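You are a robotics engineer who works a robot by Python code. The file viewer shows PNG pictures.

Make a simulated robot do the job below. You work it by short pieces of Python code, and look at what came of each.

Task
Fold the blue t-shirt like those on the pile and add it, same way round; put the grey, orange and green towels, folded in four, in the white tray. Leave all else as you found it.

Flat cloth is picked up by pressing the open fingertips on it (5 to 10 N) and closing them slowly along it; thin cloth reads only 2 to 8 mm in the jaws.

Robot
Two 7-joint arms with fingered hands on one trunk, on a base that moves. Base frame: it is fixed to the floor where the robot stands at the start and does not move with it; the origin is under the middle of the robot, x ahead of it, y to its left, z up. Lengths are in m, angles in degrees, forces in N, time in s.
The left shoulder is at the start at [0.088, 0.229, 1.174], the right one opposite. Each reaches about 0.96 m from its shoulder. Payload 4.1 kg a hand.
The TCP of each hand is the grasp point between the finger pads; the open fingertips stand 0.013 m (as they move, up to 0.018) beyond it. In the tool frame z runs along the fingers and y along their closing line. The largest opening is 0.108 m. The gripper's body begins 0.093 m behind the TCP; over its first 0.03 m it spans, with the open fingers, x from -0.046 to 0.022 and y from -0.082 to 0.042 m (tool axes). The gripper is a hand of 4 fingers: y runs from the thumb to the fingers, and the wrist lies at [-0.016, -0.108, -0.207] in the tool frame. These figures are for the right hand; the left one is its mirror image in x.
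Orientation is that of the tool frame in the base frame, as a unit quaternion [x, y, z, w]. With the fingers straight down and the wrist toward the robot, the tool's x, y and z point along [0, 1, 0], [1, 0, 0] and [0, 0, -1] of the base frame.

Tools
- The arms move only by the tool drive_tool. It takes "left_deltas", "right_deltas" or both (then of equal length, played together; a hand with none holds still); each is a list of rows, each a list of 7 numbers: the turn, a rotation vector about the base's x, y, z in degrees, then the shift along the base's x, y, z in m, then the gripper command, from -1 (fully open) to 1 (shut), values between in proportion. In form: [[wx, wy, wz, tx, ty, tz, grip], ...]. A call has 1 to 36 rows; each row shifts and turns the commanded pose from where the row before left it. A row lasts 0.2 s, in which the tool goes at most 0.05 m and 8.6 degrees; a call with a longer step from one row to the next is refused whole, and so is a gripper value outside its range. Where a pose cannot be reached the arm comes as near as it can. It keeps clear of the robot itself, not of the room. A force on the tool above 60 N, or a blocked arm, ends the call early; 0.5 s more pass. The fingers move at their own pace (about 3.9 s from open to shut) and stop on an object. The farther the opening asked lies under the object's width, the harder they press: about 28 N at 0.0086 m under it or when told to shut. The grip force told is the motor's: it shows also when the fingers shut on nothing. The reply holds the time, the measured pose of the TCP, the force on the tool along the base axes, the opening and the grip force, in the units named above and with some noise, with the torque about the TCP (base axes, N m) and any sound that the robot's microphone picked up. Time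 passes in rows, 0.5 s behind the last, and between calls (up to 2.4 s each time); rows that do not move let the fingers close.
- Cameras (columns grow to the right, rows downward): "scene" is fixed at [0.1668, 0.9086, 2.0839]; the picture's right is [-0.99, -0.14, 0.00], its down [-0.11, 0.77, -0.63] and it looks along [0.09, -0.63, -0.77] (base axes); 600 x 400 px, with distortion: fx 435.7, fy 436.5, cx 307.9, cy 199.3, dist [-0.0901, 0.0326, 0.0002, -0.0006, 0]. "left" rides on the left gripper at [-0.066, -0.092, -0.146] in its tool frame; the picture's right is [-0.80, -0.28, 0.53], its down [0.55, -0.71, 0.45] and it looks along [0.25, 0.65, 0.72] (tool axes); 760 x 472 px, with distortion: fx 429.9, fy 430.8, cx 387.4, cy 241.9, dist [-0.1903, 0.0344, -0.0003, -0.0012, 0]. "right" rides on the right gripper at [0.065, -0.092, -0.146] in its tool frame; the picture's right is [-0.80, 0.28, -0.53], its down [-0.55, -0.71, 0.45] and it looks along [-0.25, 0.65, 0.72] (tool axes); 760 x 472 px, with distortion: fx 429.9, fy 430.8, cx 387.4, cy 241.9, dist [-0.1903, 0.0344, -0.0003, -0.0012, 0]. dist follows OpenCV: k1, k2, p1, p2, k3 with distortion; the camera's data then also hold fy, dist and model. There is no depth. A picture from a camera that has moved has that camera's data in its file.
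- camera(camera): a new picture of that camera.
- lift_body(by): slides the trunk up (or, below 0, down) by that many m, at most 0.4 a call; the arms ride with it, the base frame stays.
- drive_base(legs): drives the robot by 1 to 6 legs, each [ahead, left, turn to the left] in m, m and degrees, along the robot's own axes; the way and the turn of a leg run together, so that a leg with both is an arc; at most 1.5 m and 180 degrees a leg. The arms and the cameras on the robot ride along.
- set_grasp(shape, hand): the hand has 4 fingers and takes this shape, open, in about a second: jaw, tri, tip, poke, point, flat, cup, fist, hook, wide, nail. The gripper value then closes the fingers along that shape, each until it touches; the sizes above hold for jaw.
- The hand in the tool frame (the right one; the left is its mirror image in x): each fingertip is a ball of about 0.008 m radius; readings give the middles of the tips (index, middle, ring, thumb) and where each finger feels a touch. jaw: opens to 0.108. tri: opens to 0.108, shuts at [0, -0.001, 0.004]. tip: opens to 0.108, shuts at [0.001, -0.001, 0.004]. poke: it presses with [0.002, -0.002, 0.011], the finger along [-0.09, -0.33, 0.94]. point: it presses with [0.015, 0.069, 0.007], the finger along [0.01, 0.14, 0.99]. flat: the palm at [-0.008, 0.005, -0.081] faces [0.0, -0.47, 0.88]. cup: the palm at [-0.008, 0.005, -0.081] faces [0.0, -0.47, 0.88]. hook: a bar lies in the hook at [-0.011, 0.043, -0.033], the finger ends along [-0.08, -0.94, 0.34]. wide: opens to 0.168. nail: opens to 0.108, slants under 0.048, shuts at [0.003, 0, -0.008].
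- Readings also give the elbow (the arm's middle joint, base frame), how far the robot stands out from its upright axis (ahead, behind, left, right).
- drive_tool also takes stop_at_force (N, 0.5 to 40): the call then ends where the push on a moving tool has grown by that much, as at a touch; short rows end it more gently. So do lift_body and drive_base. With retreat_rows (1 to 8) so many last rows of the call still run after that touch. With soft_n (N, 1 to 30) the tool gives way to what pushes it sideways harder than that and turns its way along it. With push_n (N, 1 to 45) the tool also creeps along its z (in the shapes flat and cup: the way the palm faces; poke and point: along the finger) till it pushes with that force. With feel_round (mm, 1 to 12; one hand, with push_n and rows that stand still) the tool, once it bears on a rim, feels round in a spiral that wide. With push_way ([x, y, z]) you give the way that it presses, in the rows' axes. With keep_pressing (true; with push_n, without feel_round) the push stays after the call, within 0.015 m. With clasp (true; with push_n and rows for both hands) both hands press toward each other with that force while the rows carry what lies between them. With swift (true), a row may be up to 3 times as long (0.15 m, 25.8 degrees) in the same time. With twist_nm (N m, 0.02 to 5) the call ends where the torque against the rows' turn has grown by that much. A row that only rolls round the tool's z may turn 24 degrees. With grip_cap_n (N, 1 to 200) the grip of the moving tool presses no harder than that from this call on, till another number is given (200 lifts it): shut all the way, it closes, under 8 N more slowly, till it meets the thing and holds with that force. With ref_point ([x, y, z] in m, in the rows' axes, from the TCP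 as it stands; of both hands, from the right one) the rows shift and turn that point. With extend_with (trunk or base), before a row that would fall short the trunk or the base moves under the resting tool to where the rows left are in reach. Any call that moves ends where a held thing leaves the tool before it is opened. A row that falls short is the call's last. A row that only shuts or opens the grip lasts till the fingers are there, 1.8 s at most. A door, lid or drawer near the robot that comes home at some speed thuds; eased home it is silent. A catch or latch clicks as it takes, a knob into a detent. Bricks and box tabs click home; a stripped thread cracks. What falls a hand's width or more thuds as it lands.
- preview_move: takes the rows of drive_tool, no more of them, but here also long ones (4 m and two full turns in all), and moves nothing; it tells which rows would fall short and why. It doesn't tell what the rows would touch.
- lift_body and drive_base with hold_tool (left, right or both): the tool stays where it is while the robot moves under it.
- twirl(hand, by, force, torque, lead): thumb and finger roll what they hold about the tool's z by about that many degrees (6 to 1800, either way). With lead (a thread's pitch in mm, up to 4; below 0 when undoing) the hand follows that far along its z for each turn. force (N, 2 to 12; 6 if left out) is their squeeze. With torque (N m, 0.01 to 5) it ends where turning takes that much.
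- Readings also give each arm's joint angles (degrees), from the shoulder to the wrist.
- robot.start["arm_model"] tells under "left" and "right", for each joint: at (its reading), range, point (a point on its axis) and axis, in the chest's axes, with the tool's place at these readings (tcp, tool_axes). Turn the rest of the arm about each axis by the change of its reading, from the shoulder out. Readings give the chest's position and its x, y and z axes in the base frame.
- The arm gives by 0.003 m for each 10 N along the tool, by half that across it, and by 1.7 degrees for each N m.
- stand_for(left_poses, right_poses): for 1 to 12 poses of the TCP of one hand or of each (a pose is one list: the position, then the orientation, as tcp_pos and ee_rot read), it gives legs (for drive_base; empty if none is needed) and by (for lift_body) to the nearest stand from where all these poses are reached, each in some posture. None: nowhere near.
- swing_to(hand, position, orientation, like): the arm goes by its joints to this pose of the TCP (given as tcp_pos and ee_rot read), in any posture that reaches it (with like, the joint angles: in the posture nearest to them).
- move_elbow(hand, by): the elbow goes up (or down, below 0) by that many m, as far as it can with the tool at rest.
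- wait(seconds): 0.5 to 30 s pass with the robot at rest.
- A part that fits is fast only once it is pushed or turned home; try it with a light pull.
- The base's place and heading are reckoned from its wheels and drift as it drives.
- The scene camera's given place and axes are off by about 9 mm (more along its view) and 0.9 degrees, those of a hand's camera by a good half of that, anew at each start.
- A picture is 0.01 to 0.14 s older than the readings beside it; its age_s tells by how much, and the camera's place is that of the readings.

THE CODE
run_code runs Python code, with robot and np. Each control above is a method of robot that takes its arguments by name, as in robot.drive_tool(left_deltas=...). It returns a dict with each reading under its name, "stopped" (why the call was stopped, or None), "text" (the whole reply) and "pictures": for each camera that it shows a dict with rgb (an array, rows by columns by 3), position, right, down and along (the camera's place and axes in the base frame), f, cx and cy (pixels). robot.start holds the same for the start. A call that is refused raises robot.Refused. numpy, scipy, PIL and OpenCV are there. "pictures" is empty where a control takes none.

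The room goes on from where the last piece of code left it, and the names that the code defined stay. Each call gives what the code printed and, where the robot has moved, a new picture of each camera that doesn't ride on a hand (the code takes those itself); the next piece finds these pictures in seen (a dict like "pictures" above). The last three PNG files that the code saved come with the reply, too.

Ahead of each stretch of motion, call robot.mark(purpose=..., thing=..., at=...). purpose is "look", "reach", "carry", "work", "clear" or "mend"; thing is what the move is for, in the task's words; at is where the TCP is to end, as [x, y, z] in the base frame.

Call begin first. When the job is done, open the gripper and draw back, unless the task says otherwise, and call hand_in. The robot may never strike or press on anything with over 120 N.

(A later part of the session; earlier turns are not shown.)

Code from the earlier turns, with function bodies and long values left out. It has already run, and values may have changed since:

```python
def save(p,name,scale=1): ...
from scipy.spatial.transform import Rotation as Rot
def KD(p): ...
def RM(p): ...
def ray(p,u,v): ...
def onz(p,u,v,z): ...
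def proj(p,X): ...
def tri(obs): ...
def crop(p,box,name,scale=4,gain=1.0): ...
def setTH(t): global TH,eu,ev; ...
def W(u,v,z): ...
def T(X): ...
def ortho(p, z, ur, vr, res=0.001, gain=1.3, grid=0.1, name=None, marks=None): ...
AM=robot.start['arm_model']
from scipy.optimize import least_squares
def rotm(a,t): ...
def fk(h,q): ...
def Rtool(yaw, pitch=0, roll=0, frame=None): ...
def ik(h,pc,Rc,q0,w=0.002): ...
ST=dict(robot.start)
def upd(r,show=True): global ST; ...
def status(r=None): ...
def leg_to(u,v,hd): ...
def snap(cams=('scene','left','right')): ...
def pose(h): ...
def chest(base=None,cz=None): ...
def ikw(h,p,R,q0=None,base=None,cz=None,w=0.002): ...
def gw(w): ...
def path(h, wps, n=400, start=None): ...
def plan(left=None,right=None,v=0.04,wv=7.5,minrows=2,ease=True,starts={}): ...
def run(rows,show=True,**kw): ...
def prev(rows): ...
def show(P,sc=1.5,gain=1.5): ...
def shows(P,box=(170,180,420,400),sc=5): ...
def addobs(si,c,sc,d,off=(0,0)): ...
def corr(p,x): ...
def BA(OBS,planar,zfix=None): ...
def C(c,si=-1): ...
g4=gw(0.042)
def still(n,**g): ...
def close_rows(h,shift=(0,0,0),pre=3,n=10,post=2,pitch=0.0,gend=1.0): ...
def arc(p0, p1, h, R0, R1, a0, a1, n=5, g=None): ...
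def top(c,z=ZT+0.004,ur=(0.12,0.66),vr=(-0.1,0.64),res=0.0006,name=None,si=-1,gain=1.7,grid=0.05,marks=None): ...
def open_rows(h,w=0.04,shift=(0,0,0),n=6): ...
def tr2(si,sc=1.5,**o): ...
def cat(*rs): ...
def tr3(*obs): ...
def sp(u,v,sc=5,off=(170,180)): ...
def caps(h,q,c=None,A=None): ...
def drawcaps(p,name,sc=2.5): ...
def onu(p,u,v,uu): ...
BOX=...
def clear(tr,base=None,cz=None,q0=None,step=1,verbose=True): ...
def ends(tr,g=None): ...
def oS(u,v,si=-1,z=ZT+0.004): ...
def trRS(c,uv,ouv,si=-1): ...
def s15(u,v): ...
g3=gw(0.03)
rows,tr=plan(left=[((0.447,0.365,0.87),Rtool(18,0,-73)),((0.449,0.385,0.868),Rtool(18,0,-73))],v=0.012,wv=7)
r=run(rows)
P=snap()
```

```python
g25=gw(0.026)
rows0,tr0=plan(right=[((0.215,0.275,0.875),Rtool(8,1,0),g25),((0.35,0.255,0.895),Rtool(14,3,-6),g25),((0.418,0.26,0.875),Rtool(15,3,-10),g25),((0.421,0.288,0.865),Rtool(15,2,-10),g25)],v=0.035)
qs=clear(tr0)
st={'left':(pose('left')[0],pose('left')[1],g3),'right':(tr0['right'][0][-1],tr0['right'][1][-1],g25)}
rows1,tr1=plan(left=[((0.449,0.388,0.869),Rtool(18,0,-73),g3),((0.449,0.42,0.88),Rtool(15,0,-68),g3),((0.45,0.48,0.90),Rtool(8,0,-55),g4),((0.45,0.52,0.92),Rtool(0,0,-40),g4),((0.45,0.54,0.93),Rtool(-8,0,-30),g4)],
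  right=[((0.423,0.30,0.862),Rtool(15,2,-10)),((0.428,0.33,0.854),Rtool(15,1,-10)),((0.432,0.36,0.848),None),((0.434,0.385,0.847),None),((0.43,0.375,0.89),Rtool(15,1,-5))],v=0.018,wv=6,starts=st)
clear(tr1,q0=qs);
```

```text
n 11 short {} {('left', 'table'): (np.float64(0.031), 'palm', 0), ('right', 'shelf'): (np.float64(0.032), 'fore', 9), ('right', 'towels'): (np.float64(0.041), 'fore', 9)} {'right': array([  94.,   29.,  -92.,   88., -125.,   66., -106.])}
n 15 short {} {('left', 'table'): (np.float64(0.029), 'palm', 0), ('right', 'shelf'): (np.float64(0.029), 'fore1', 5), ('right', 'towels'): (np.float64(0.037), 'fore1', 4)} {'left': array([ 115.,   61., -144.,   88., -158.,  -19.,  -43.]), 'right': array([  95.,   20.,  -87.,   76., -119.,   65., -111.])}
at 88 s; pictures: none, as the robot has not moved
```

```python
rows1,tr1=plan(left=[((0.449,0.388,0.869),Rtool(19,0,-72),g3),((0.449,0.42,0.885),Rtool(20,-3,-62),g3),((0.45,0.47,0.905),Rtool(17,-3,-46),g4),((0.45,0.505,0.92),Rtool(12,-2,-30),g4),((0.45,0.52,0.93),Rtool(5,0,-18),g4)],
  right=[((0.423,0.30,0.862),Rtool(15,2,-10)),((0.428,0.33,0.854),Rtool(15,1,-10)),((0.432,0.36,0.848),None),((0.434,0.385,0.847),None),((0.43,0.375,0.89),Rtool(18,1,-5))],v=0.018,wv=6,starts=st)
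clear(tr1,q0=qs)
rows=cat(rows0,rows1)
n0=len(rows0['right_deltas'])
for row in rows['left_deltas'][n0-1:n0+2]: row[6]=g3
r=prev(rows)
if 'every row' in r['text']:
    robot.mark(purpose='mend',thing='blue t-shirt',at=W(0.434,0.385,0.847).tolist())
    r=run(rows)
    P=snap();show(P);top('scene')
```

```text
n 15 short {} {('left', 'table'): (np.float64(0.029), 'palm', 0), ('right', 'shelf'): (np.float64(0.029), 'fore1', 5), ('right', 'towels'): (np.float64(0.036), 'fore1', 14), 'arms': (np.float64(0.054), 'cam', 'cam', 4)} {'left': array([  68.,   73.,  -69.,   93., -102.,   45., -129.]), 'right': array([  94.,   21.,  -86.,   76., -119.,   63., -114.])}
24 rows; every row is in reach
left fingertips at the last pose, as now bent (base frame): [[0.285, 0.626, 0.928], [0.272, 0.641, 0.925], [0.263, 0.656, 0.922], [0.27, 0.628, 0.929]]
right fingertips at the last pose, as now bent (base frame): [[0.311, 0.506, 0.885], [0.321, 0.492, 0.886], [0.333, 0.477, 0.891], [0.279, 0.472, 0.886]]
t=93.7 stopped=None
 L uvz=[0.4501 0.5201 0.93  ] w=0.0421 gf=0.1 F=[-1.5 -1.6 -2.1] q=[  74   75  -76   94 -101   42 -127] elb=[0.08 0.79 1.19]
 R uvz=[0.4303 0.3738 0.8895] w=0.0266 gf=0.1 F=[ 1.6  0.7 -2.2] q=[  96   22  -87   77 -119   64 -112] elb=[0.25 0.03 1.2 ]
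 base uv=[-0.229  0.242] hd=18.6 chest z=1.143
snap 24
at 94 s; pictures: scene, l.png, r.png, top_scene.png
```

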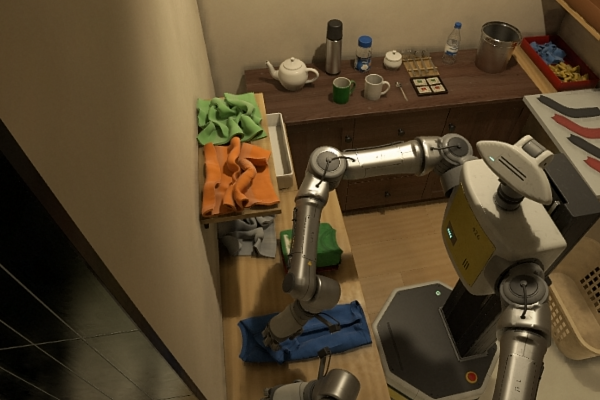

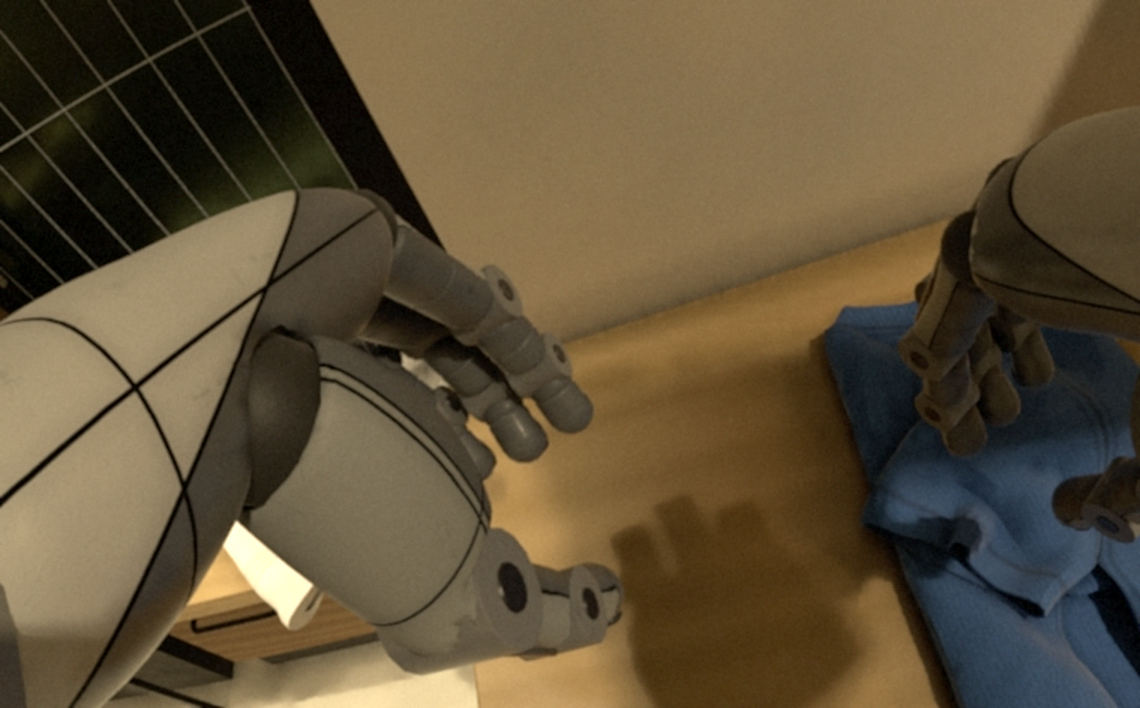

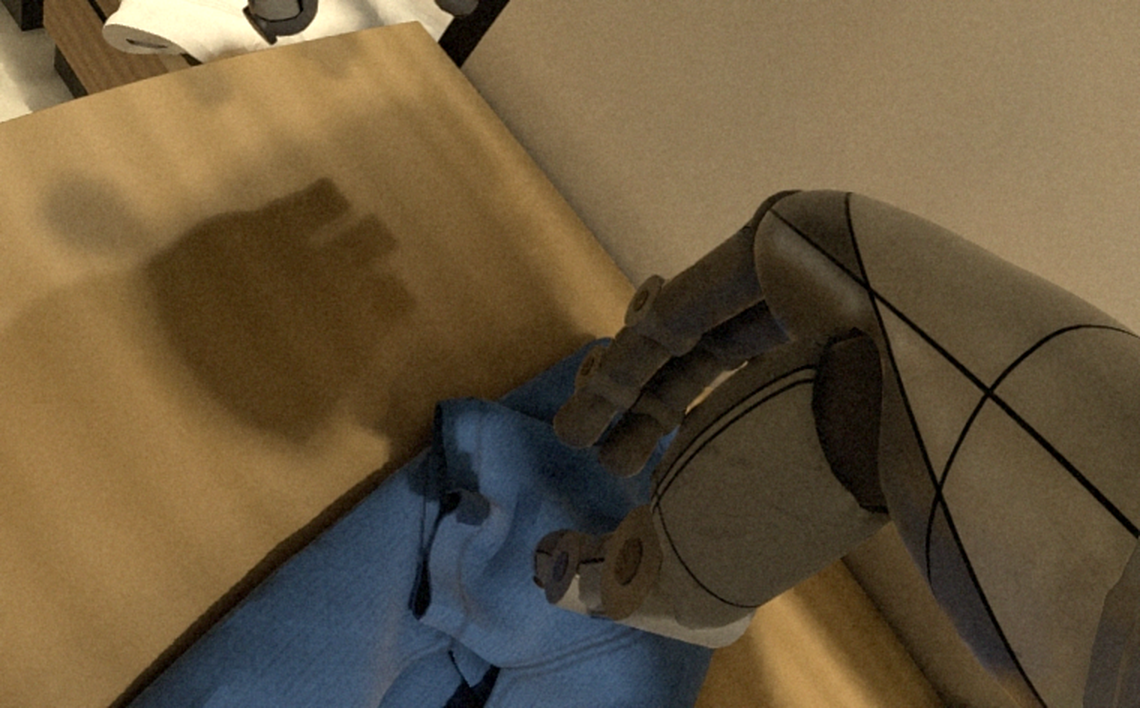

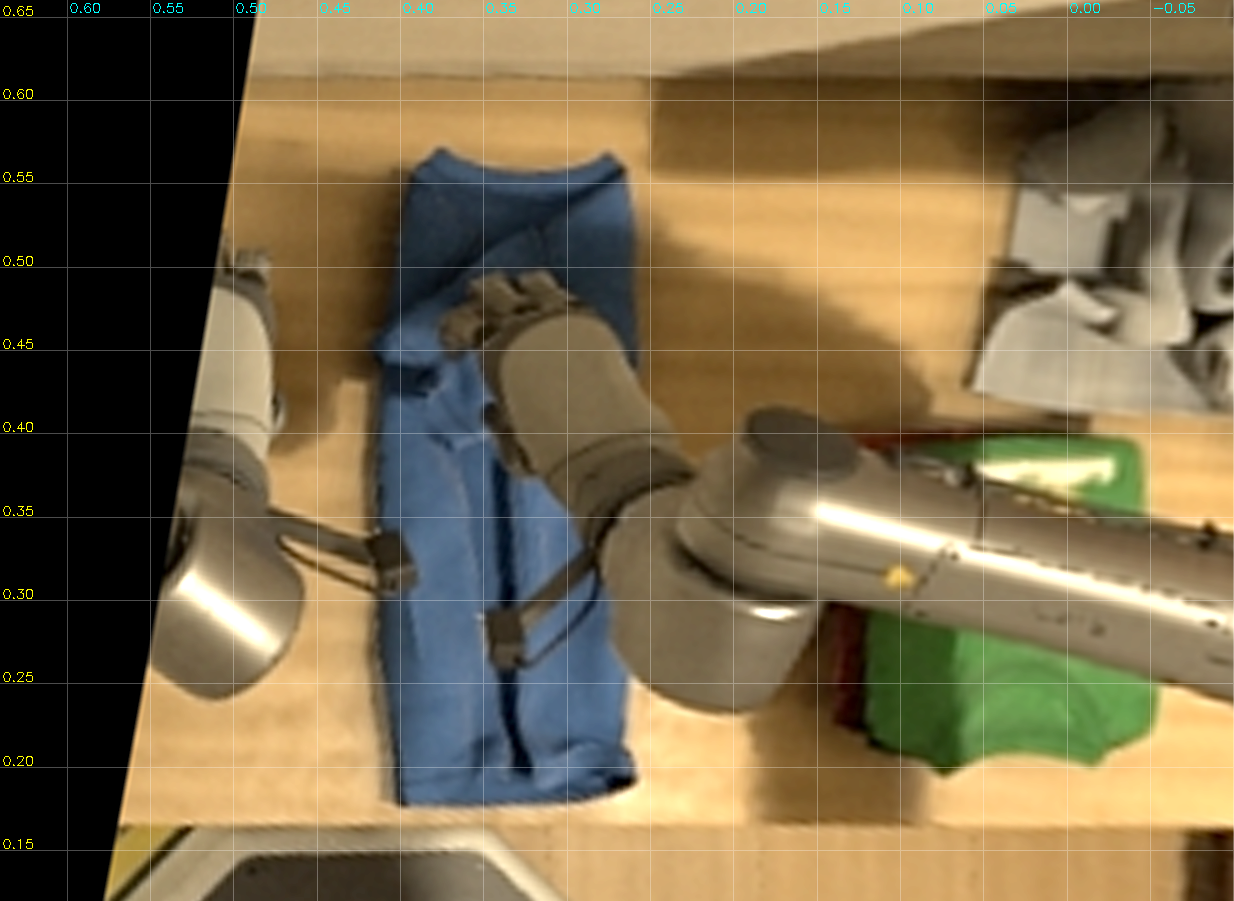

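```python
def one(left=None,right=None,q0=None,base=None,cz=None):
    tr_={h:(np.array([W(*x[0])]),np.array([Rtool(*x[1])])) for h,x in(('left',left),('right',right)) if x}
    return clear(tr_,q0=q0,base=base,cz=cz)
for yaw in (15,25,35):
  for q0 in (None,dict(right=[70,25,-65,70,-125,60,-120])):
    print(yaw,q0);one(((0.53,0.385,0.83),(-25,1,0)),((0.53,0.283,0.83),(yaw,1,0)),q0)
for base in ((-0.2,0.34),(-0.2,0.42)):
    print(base);one(((0.53,0.385,0.83),(-25,1,0)),((0.53,0.283,0.83),(20,1,0)),None,base)
print('lower trunk');one(((0.53,0.385,0.83),(-25,1,0)),((0.53,0.283,0.83),(20,1,0)),None,None,1.05)
top('left',ur=(0.35,0.62),vr=(0.2,0.48),res=0.0004,gain=2.0);
```

```text
15 None
n 1 short {} {('left', 'wall'): (np.float64(0.02), 'fing', 0), ('right', 'shelf'): (np.float64(-0.006), 'fore', 0), ('right', 'wall'): (np.float64(0.02), 'fing', 0), ('right', 'brk1'): (np.float64(0.045), 'fore', 0), ('right', 'towels'): (np.float64(0.015), 'fore', 0), 'arms': (np.float64(0.0), 'cam', 'cam', 0)} {'left': array([  75.,   46.,  -80.,   69., -101.,   40., -163.]), 'right': array([  85.,   27.,  -86.,   62., -115.,   48., -129.])}
15 {'right': [70, 25, -65, 70, -125, 60, -120]}
n 1 short {} {('left', 'wall'): (np.float64(0.02), 'fing', 0), ('right', 'shelf'): (np.float64(0.025), 'fore', 0), ('right', 'wall'): (np.float64(0.02), 'fing', 0), ('right', 'brk1'): (np.float64(0.043), 'fore', 0), ('right', 'towels'): (np.float64(0.045), 'fore', 0), 'arms': (np.float64(0.0), 'cam', 'cam', 0)} {'left': array([  75.,   46.,  -80.,   69., -101.,   40., -163.]), 'right': array([  75.,   26.,  -68.,   63., -127.,   58., -136.])}
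25 None
n 1 short {} {('left', 'wall'): (np.float64(0.02), 'fing', 0), ('right', 'shelf'): (np.float64(0.003), 'fore', 0), ('right', 'wall'): (np.float64(0.02), 'fing', 0), ('right', 'brk1'): (np.float64(0.025), 'fore', 0), ('right', 'towels'): (np.float64(0.024), 'fore1', 0), 'arms': (np.float64(0.02), 'cam', 'cam', 0)} {'left': array([  75.,   46.,  -80.,   69., -101.,   40., -163.]), 'right': array([  82.,   28.,  -83.,   61., -109.,   44., -146.])}
25 {'right': [70, 25, -65, 70, -125, 60, -120]}
n 1 short {} {('left', 'wall'): (np.float64(0.02), 'fing', 0), ('right', 'shelf'): (np.float64(0.024), 'fore', 0), ('right', 'wall'): (np.float64(0.02), 'fing', 0), ('right', 'brk1'): (np.float64(0.025), 'fore', 0), ('right', 'towels'): (np.float64(0.046), 'fore', 0), 'arms': (np.float64(0.02), 'cam', 'cam', 0)} {'left': array([  75.,   46.,  -80.,   69., -101.,   40., -163.]), 'right': array([  76.,   27.,  -71.,   61., -117.,   50., -149.])}
35 None
n 1 short {} {('left', 'wall'): (np.float64(0.02), 'fing', 0), ('right', 'shelf'): (np.float64(0.015), 'fore1', 0), ('right', 'wall'): (np.float64(0.021), 'fing', 0), ('right', 'brk1'): (np.float64(0.006), 'fore', 0), ('right', 'towels'): (np.float64(0.034), 'fore1', 0), 'arms': (np.float64(0.03), 'fing', 'fing', 0)} {'left': array([  75.,   46.,  -80.,   69., -101.,   40., -163.]), 'right': array([  79.,   29.,  -80.,   58., -100.,   41., -165.])}
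35 {'right': [70, 25, -65, 70, -125, 60, -120]}
n 1 short {} {('left', 'wall'): (np.float64(0.02), 'fing', 0), ('right', 'shelf'): (np.float64(0.016), 'fore1', 0), ('right', 'wall'): (np.float64(0.021), 'fing', 0), ('right', 'brk1'): (np.float64(0.006), 'fore', 0), ('right', 'towels'): (np.float64(0.035), 'fore1', 0), 'arms': (np.float64(0.03), 'fing', 'fing', 0)} {'left': array([  75.,   46.,  -80.,   69., -101.,   40., -163.]), 'right': array([  79.,   29.,  -80.,   58., -100.,   42., -165.])}
(-0.2, 0.34)
n 1 short {} {('left', 'wall'): (np.float64(0.02), 'fing', 0), ('right', 'shelf'): (np.float64(-0.011), 'fore', 0), ('right', 'wall'): (np.float64(0.02), 'fing', 0), ('right', 'brk1'): (np.float64(0.036), 'fore', 0), ('right', 'towels'): (np.float64(0.011), 'fore', 0), 'arms': (np.float64(0.01), 'cam', 'cam', 0)} {'left': array([  80.,   39.,  -85.,   73., -109.,   42., -145.]), 'right': array([  82.,   40.,  -88.,   74., -112.,   43., -136.])}
(-0.2, 0.42)
n 1 short {} {('left', 'wall'): (np.float64(0.02), 'fing', 0), ('right', 'shelf'): (np.float64(-0.002), 'fore', 0), ('right', 'wall'): (np.float64(0.02), 'fing', 0), ('right', 'brk1'): (np.float64(0.04), 'fore', 0), ('right', 'towels'): (np.float64(0.019), 'fore', 0), 'arms': (np.float64(0.01), 'cam', 'cam', 0)} {'left': array([  84.,   29.,  -87.,   66., -110.,   43., -139.]), 'right': array([  79.,   49.,  -88.,   77., -108.,   39., -144.])}
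lower trunk
n 1 short {} {('left', 'wall'): (np.float64(0.02), 'fing', 0), ('right', 'shelf'): (np.float64(0.019), 'fore', 0), ('right', 'wall'): (np.float64(0.02), 'fing', 0), ('right', 'brk1'): (np.float64(0.033), 'fore', 0), ('right', 'towels'): (np.float64(0.04), 'fore', 0), 'arms': (np.float64(0.01), 'cam', 'cam', 0)} {'left': array([  81.,   50.,  -77.,   72.,  -96.,   48., -163.]), 'right': array([  89.,   32.,  -81.,   65., -107.,   53., -140.])}
at 94 s; pictures: top_left.png
```

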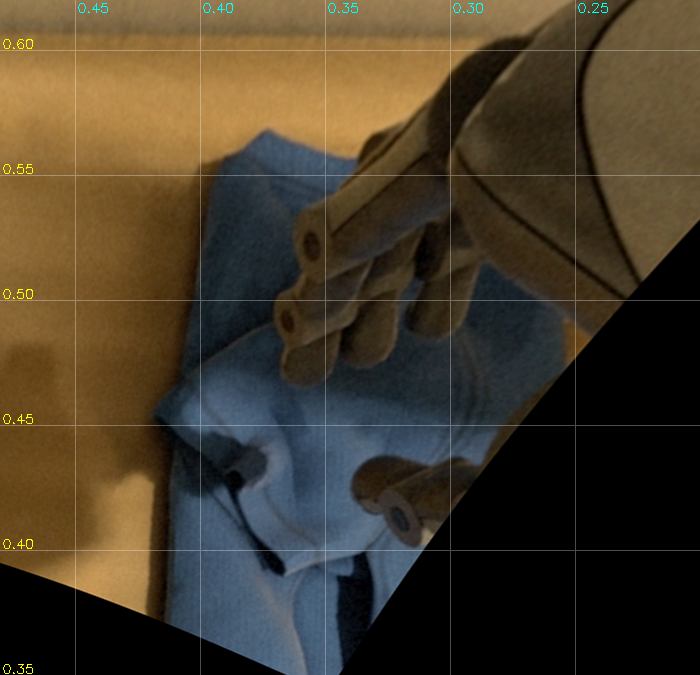

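```python
def score(left=None,right=None,q0=None,base=None,cz=None):
    c,A=chest(base,cz);S_={};out={};qs={}
    for h,x in(('left',left),('right',right)):
        q,e,er,_=ikw(h,W(*x[0]),Rtool(*x[1]),(q0 or {}).get(h),base,cz);qs[h]=q
        rg=np.array(AM[h]['range']);out[h+'lim']=min((q-rg[:,0]).min(),(rg[:,1]-q).min())/400-e-er/100
        S_[h]=[(nm,T(np.linspace(a,b,8)),r_) for nm,a,b,r_ in caps(h,q,c,A)]
        out[h]=min(np.linalg.norm(np.maximum(np.maximum(np.array(lo)-X,X-np.array(hi)),0),axis=1).min()-r_ for nm,X,r_ in S_[h] if nm!='fing' for bn,(lo,hi) in BOX.items())
    out['arms']=min(np.linalg.norm(X[:,None]-Y[None],axis=2).min()-r1-r2 for n1,X,r1 in S_['left'] for n2,Y,r2 in S_['right'])
    return out,qs
res=[]
for ly in(-25,-15,-5):
  for lr in(-5,-15,-25):
    for ry in(15,25,35):
      for rr in(-10,-18,-25):
        o,qs=score(((0.533,0.385,0.83),(ly,1,lr)),((0.533,0.283,0.83),(ry,1,rr)))
        res.append((min(o.values()),ly,lr,ry,rr,{k:round(float(v),3) for k,v in o.items()}))
res.sort(key=lambda x:-x[0])
for x in res[:10]:print(x[1:])
```

```text
(-5, -25, 15, -25, {'leftlim': 0.061, 'left': 0.025, 'rightlim': 0.095, 'right': 0.008, 'arms': 0.014})
(-25, -5, 25, -25, {'leftlim': 0.006, 'left': 0.022, 'rightlim': 0.095, 'right': 0.005, 'arms': 0.012})
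(-15, -15, 25, -25, {'leftlim': 0.03, 'left': 0.02, 'rightlim': 0.095, 'right': 0.005, 'arms': 0.022})
(-5, -25, 25, -25, {'leftlim': 0.061, 'left': 0.025, 'rightlim': 0.095, 'right': 0.005, 'arms': 0.034})
(-5, -15, 25, -25, {'leftlim': 0.089, 'left': 0.026, 'rightlim': 0.095, 'right': 0.005, 'arms': 0.005})
(-15, -15, 15, -25, {'leftlim': 0.03, 'left': 0.02, 'rightlim': 0.095, 'right': 0.008, 'arms': 0.004})
(-15, -25, 15, -25, {'leftlim': 0.001, 'left': 0.017, 'rightlim': 0.095, 'right': 0.008, 'arms': 0.027})
(-15, -25, 25, -25, {'leftlim': 0.001, 'left': 0.017, 'rightlim': 0.095, 'right': 0.005, 'arms': 0.036})
(-15, -15, 15, -18, {'leftlim': 0.03, 'left': 0.02, 'rightlim': 0.104, 'right': -0.0, 'arms': 0.004})
(-15, -25, 15, -18, {'leftlim': 0.001, 'left': 0.017, 'rightlim': 0.104, 'right': -0.0, 'arms': 0.025})
at 94 s; pictures: none, as the robot has not moved
```

```python
g6=gw(0.06);g9=gw(0.09)
RL=Rtool(-22,1.2,-3);RR=Rtool(22,2.5,0)
rows0,tr0=plan(left=[((0.37,0.47,0.91),Rtool(-10,1,-8),g6),((0.335,0.395,0.87),RL,g6),((0.333,0.385,0.834),RL,g6)],
  right=[((0.405,0.315,0.885),RR,g9),((0.395,0.303,0.865),RR,g9),((0.393,0.302,0.837),RR,g9)],v=0.03)
qs=clear(tr0)
rows1,tr1=plan(left=[((0.333,0.391,0.831),RL),((0.288,0.391,0.831),RL)],right=[((0.393,0.282,0.832),RR),((0.348,0.282,0.832),RR)],v=0.008,starts={'left':ends(tr0,g6)['left'],'right':ends(tr0,g9)['right']})
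clear(tr1,q0=qs);prev(rows0);
```

```text
n 11 short {} {('right', 'shelf'): (np.float64(0.028), 'fore', 4), ('right', 'towels'): (np.float64(0.035), 'fore1', 1), 'arms': (np.float64(0.023), 'cam', 'cam', 10)} {'left': array([  72.,   62.,  -80.,  115., -128.,   51., -120.]), 'right': array([  88.,   33.,  -89.,   94., -128.,   56., -106.])}
n 12 short {} {('right', 'shelf'): (np.float64(0.036), 'fore', 1), ('right', 'towels'): (np.float64(0.048), 'fore1', 0), 'arms': (np.float64(0.023), 'cam', 'cam', 0)} {'left': array([  70.,   65.,  -79.,  123., -132.,   54., -114.]), 'right': array([  87.,   37.,  -89.,  105., -133.,   61.,  -99.])}
10 rows; every row is in reach
left fingertips at the last pose, as now bent (base frame): [[0.228, 0.456, 0.831], [0.23, 0.475, 0.83], [0.232, 0.492, 0.834], [0.172, 0.472, 0.831]]
right fingertips at the last pose, as now bent (base frame): [[0.294, 0.426, 0.834], [0.305, 0.413, 0.833], [0.317, 0.399, 0.837], [0.268, 0.393, 0.833]]
at 94 s; pictures: scene
```

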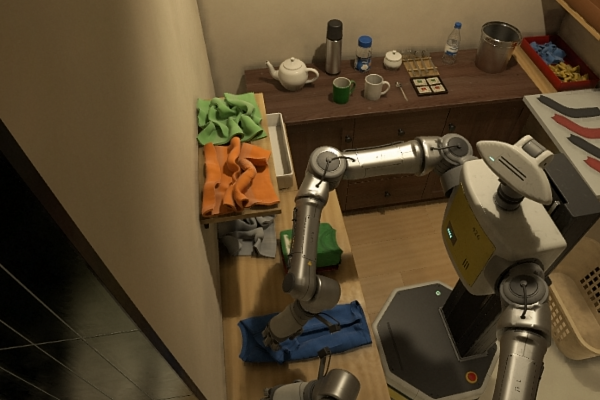

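```python
rows0,tr0=plan(left=[((0.37,0.47,0.91),Rtool(-10,1,-8),g6),((0.335,0.395,0.87),RL,g6),((0.333,0.385,0.834),RL,g6)],
  right=[((0.405,0.318,0.885),RR,g9),((0.395,0.307,0.865),RR,g9),((0.393,0.306,0.836),RR,g9)],v=0.025)
for row in rows0['right_deltas']: row[6]=g9
robot.mark(purpose='work',thing='blue t-shirt',at=W(0.348,0.284,0.832).tolist())
r=run(rows0)
rows=dict(left_deltas=[[0]*6+[g6]]*3+[[0,0,0]+list(W(0,0.001,0))+[g6]]*6,right_deltas=[[0]*6+[g9]]*3+[[0,0,0]+list(W(0,-0.0037,0))+[g9]]*6)
r=run(rows,push_n=3)
P=snap();show(P);top('scene');
```

```text
t=96.4 stopped=None
 L uvz=[0.332  0.3846 0.8342] w=0.0581 gf=0.1 F=[-0.1  0.6 -0.8] q=[  72   62  -80  116 -129   51 -118] elb=[0.13 0.75 1.15]
 R uvz=[0.393  0.3062 0.8355] w=0.0920 gf=0.0 F=[-0.5  0.3  0.7] q=[  88   33  -89   94 -129   56 -105] elb=[ 0.24 -0.06  1.17]
 base uv=[-0.229  0.242] hd=18.6 chest z=1.145
t=98.7 stopped=None
 L uvz=[0.3327 0.3892 0.83  ] w=0.0599 gf=0.0 F=[-0.2 -2.9  1.6] q=[  71   63  -80  115 -129   50 -119] elb=[0.13 0.75 1.15]
 R uvz=[0.393  0.2844 0.8311] w=0.0902 gf=0.0 F=[-1.8  3.   1.8] q=[  87   36  -90   96 -130   55 -106] elb=[ 0.24 -0.08  1.17]
 base uv=[-0.229  0.242] hd=18.6 chest z=1.145
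snap 25
at 99 s; pictures: scene, l.png, r.png, top_scene.png
```

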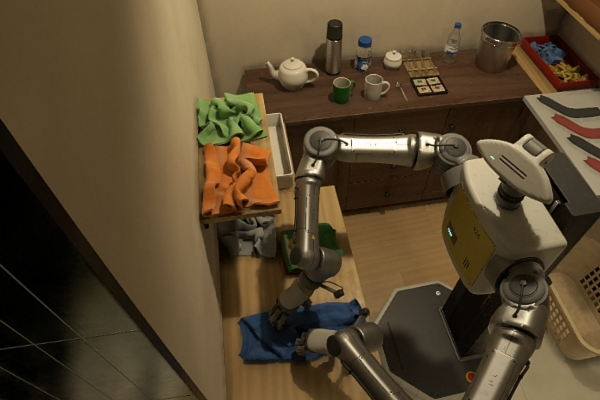

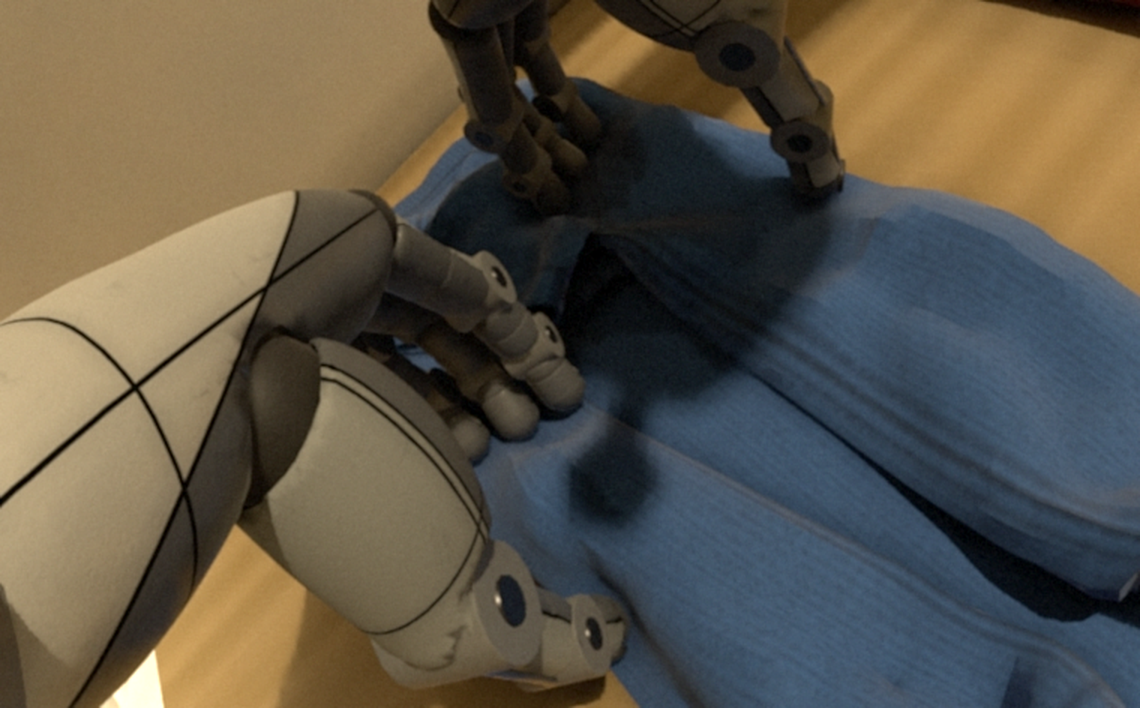

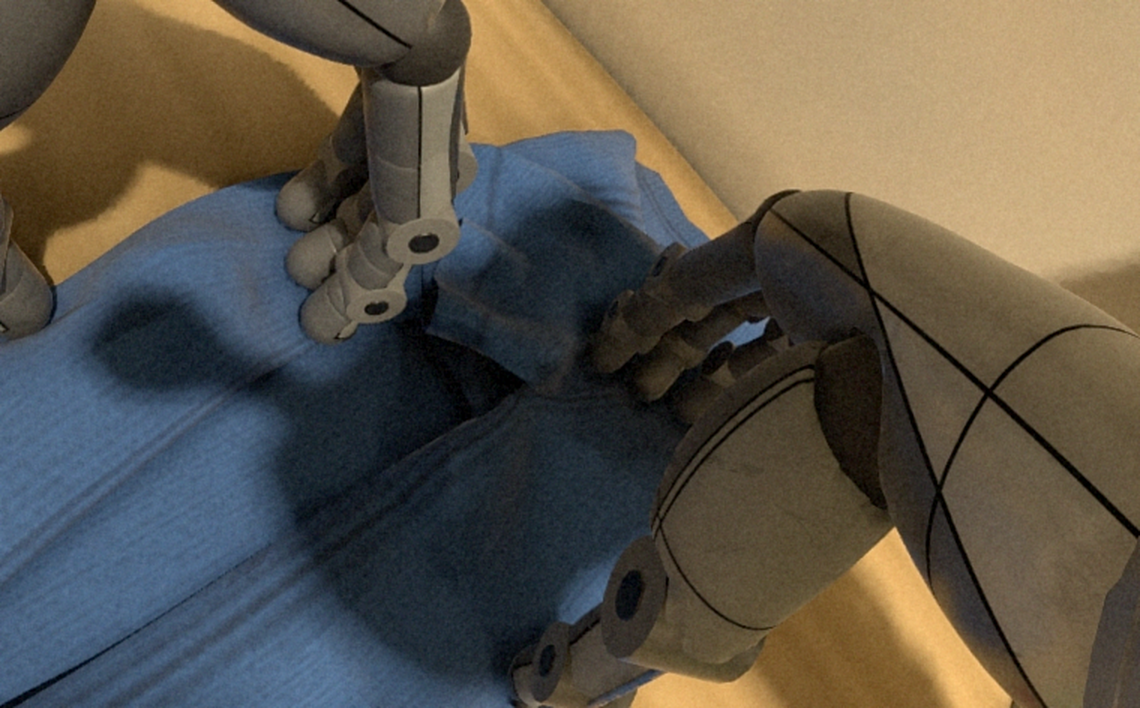

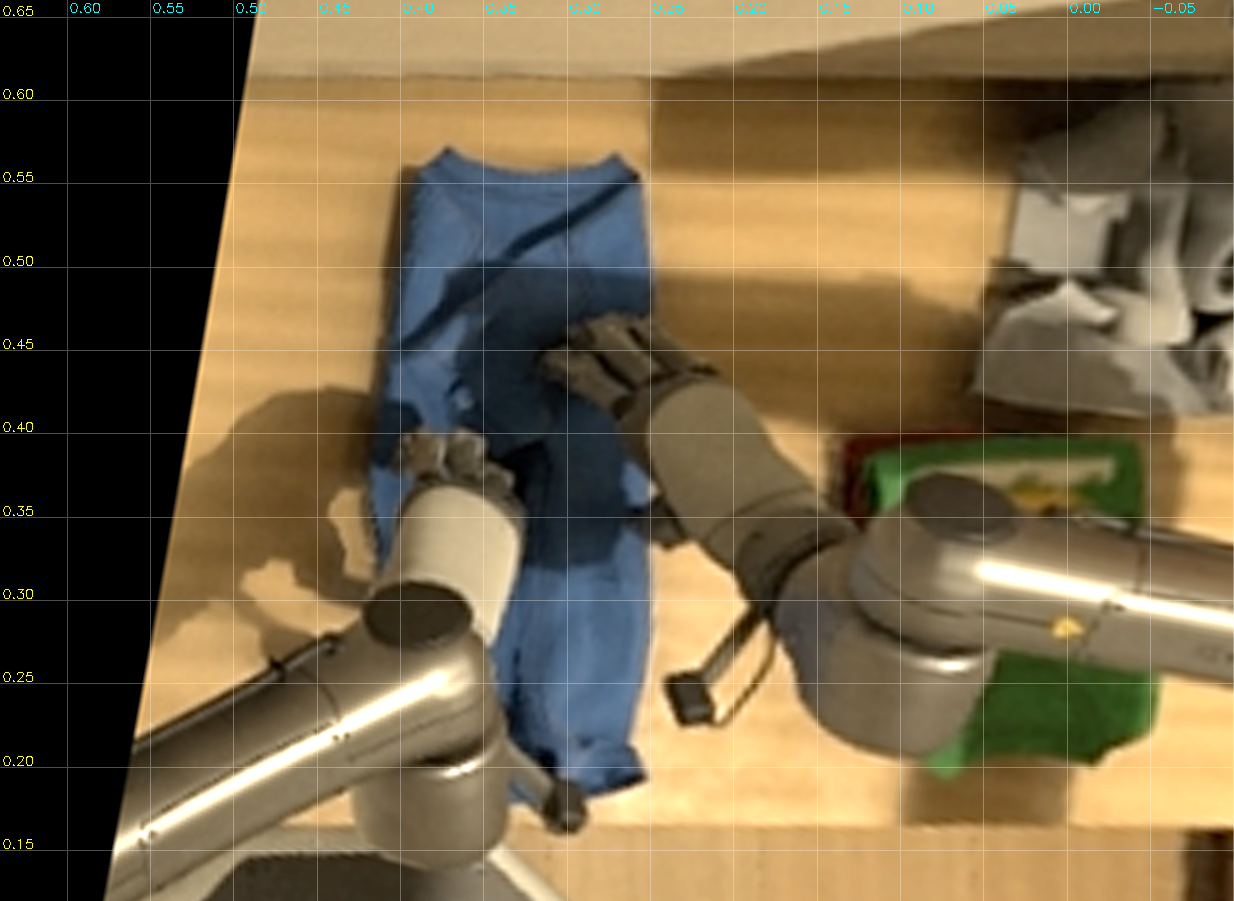

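```python
wts=np.array([.5,.9,1,1,1,1,1,.9,.5]);wts/=wts.sum()
rows=dict(left_deltas=[[0,0,0]+list(W(-0.05*w,0.002*w,0))+[g6] for w in wts],right_deltas=[[0,0,0]+list(W(-0.05*w,0,0))+[g9] for w in wts])
r=run(rows,push_n=4)
P=snap();show(P);top('scene',ur=(0.08,0.62));
```

```text
t=102.0 stopped=None
 L uvz=[0.2836 0.3925 0.83  ] w=0.0596 gf=0.0 F=[ 1.7 -0.2  5.1] q=[  69   66  -78  125 -135   55 -112] elb=[0.12 0.77 1.15]
 R uvz=[0.3435 0.2842 0.8314] w=0.0738 gf=0.7 F=[2.2 0.7 6.5] q=[  87   36  -90  106 -134   61  -98] elb=[ 0.24 -0.08  1.17]
 base uv=[-0.229  0.242] hd=18.6 chest z=1.145
snap 26
at 102 s; pictures: scene, l.png, r.png, top_scene.png
```

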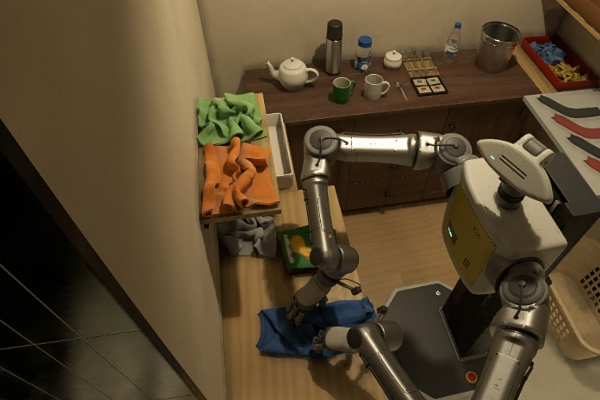

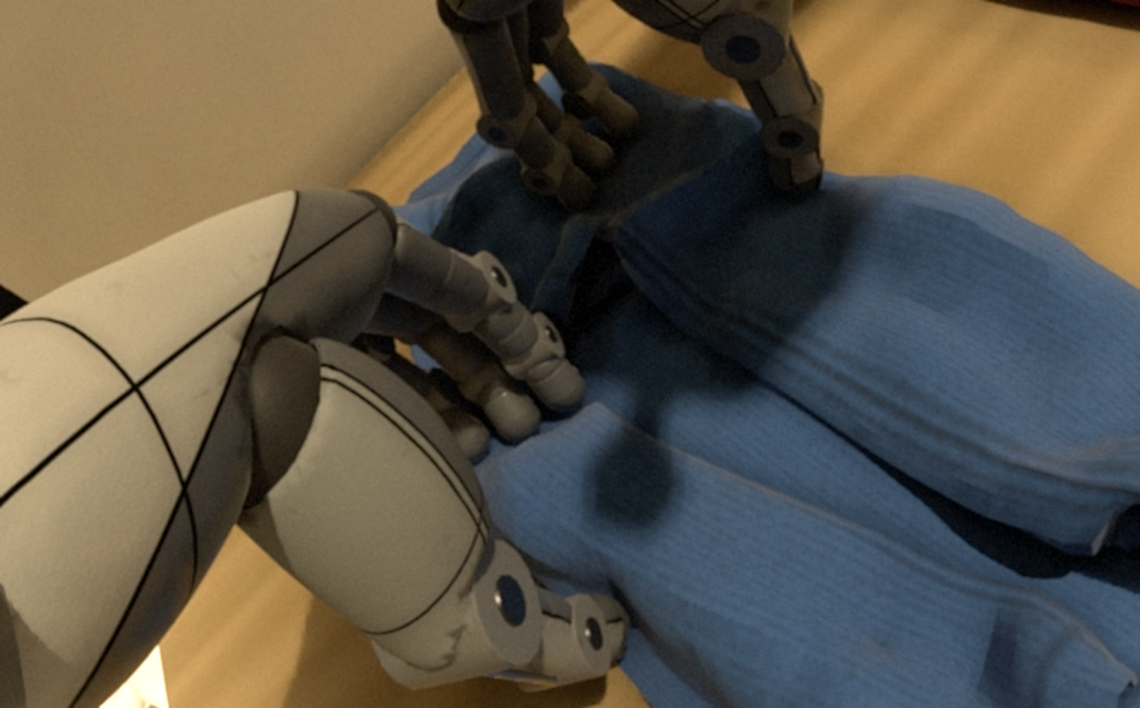

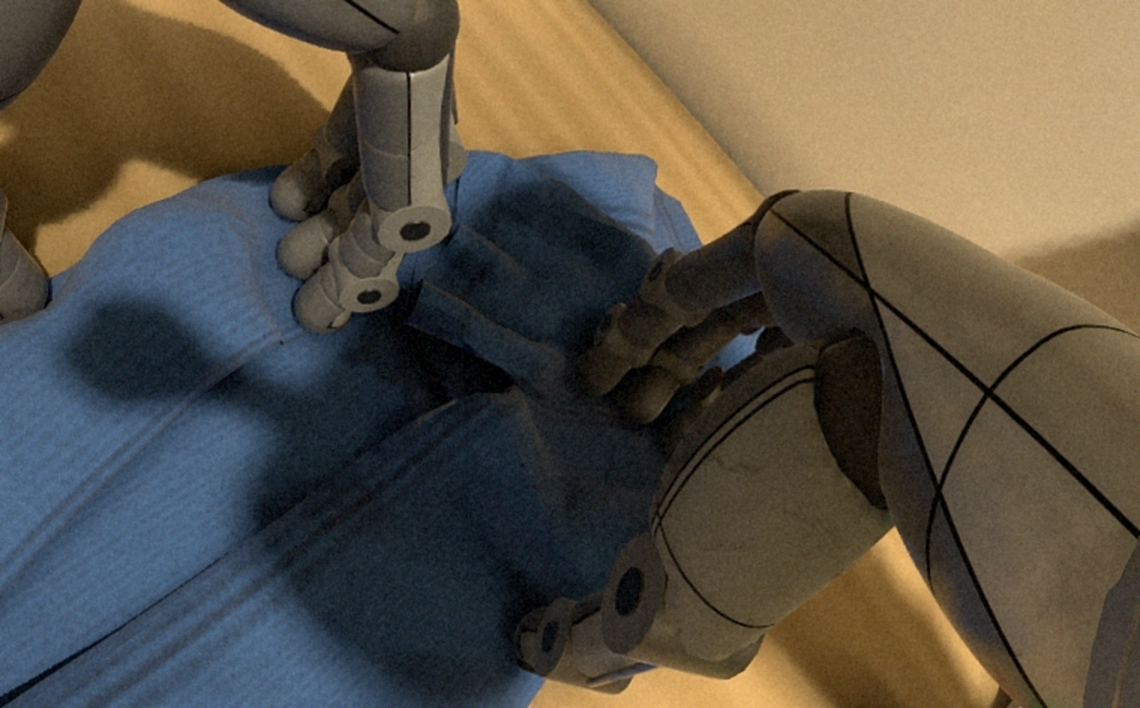

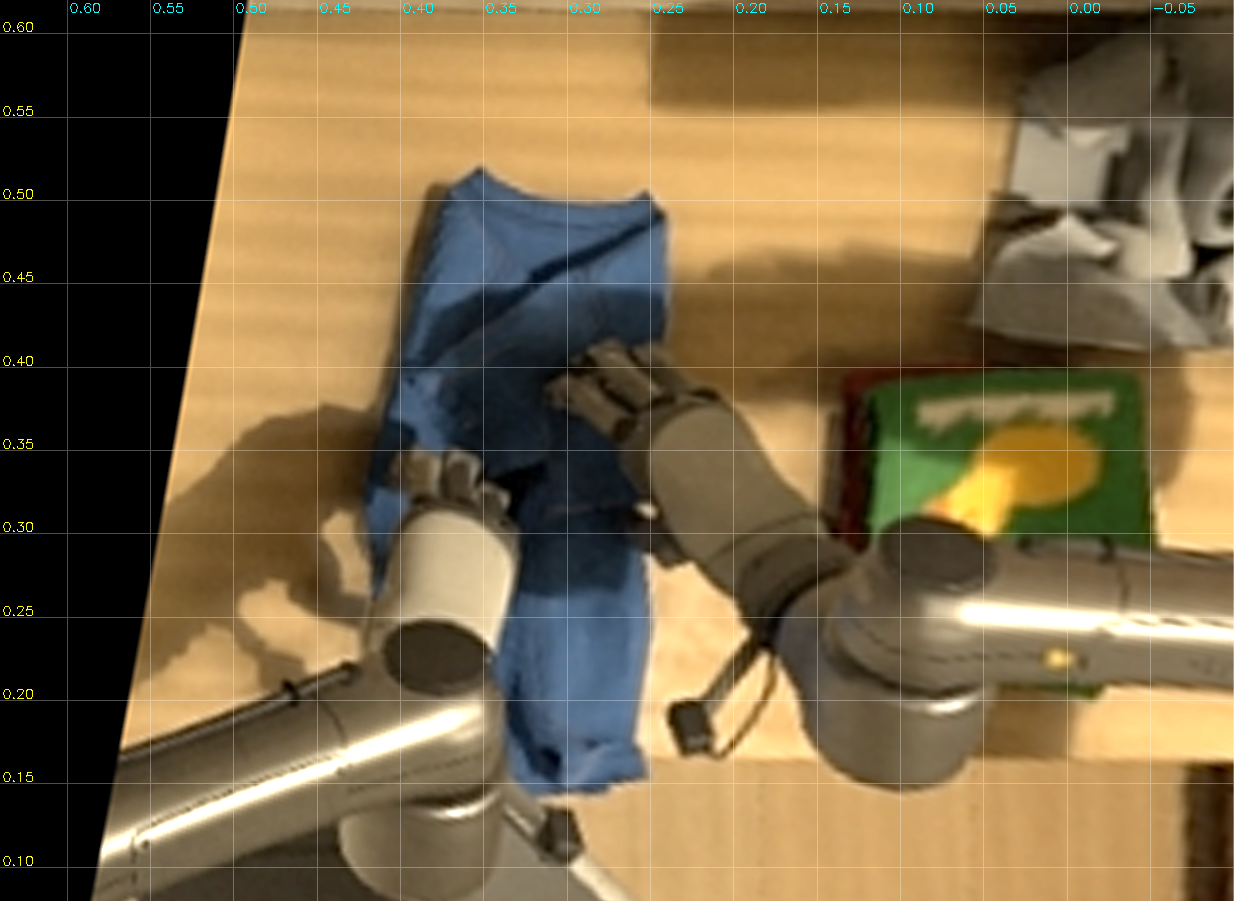

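```python
def ik_elbow(h,p,R,ze,q0=None,base=None,cz=None):
    c,A=chest(base,cz);pc=A.T@(p-c);Rc=A.T@R;rg=np.array(AM[h]['range']);q0=np.clip(np.array(ST[h+'_joint angles'] if q0 is None else q0,float),rg[:,0]+1.1,rg[:,1]-1.1)
    def f(q):
        pp,RR_,pts=fk(h,q);return np.r_[(pp-pc)*10,Rot.from_matrix(RR_@Rc.T).as_rotvec()*2,((A@pts[3]+c)[2]-ze)*0.5]
    return least_squares(f,q0,bounds=(rg[:,0]+1,rg[:,1]-1),x_scale=57.).x
for ze in(1.17,1.12,1.07):
    q=ik_elbow('right',W(0.3435,0.2842,0.85),RR,ze)
    rows_,tr_=plan(right=[((0.42,0.28,0.88),Rtool(15,3,-5)),((0.473,0.268,0.865),Rtool(12,1,-5)),((0.473,0.268,0.83),Rtool(12,1,-5))],left=[((0.42,0.39,0.89),Rtool(-20,3,-5)),((0.487,0.365,0.865),Rtool(-25,1,-3)),((0.487,0.365,0.83),Rtool(-25,1,-3))])
    print(ze,q.round(0));clear(tr_,q0=dict(right=q))
```

```text
1.17 [  86.   37.  -86.  106. -132.   63. -102.]
n 10 short {} {('right', 'shelf'): (np.float64(-0.008), 'fore', 7), ('right', 'towels'): (np.float64(0.004), 'fore', 7), 'arms': (np.float64(-0.013), 'cam', 'cam', 8)} {'left': array([  74.,   49.,  -79.,   78., -105.,   41., -153.]), 'right': array([  85.,   30.,  -86.,   77., -125.,   60., -114.])}
1.12 [  77.   37.  -76.  106. -134.   70. -109.]
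n 10 short {} {('right', 'shelf'): (np.float64(-0.006), 'fore', 7), ('right', 'towels'): (np.float64(0.015), 'fore', 7), 'arms': (np.float64(-0.013), 'cam', 'cam', 8)} {'left': array([  74.,   49.,  -79.,   78., -105.,   41., -153.]), 'right': array([  79.,   30.,  -76.,   78., -131.,   66., -120.])}
1.07 [  69.   35.  -66.  106. -138.   76. -116.]
n 10 short {} {('right', 'shelf'): (np.float64(0.002), 'fore', 7), ('right', 'towels'): (np.float64(0.025), 'fore', 7), 'arms': (np.float64(-0.013), 'cam', 'cam', 8)} {'left': array([  74.,   49.,  -79.,   78., -105.,   41., -153.]), 'right': array([  72.,   28.,  -66.,   79., -137.,   71., -125.])}
at 102 s; pictures: none, as the robot has not moved
```

```python
g10=gw(0.096)
rows=dict(right_deltas=[[0,0,0]+list(W(0.0025,0.001,0.0003))+[g10] for _ in range(5)])
r=run(rows)
P=snap();show(P);top('scene',ur=(0.08,0.62));
```

```text
t=103.7 stopped=None
 L uvz=[0.2835 0.3922 0.8299] w=0.0596 gf=0.1 F=[ 1.4 -0.4  4.4] q=[  69   66  -78  125 -134   55 -112] elb=[0.12 0.77 1.15]
 R uvz=[0.3549 0.2887 0.8312] w=0.0932 gf=3.8 F=[-2.4 -1.8  4.1] q=[  87   36  -89  103 -132   60 -100] elb=[ 0.24 -0.08  1.17]
 base uv=[-0.229  0.242] hd=18.6 chest z=1.145
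snap 27
at 104 s; pictures: scene, l.png, r.png, top_scene.png
```

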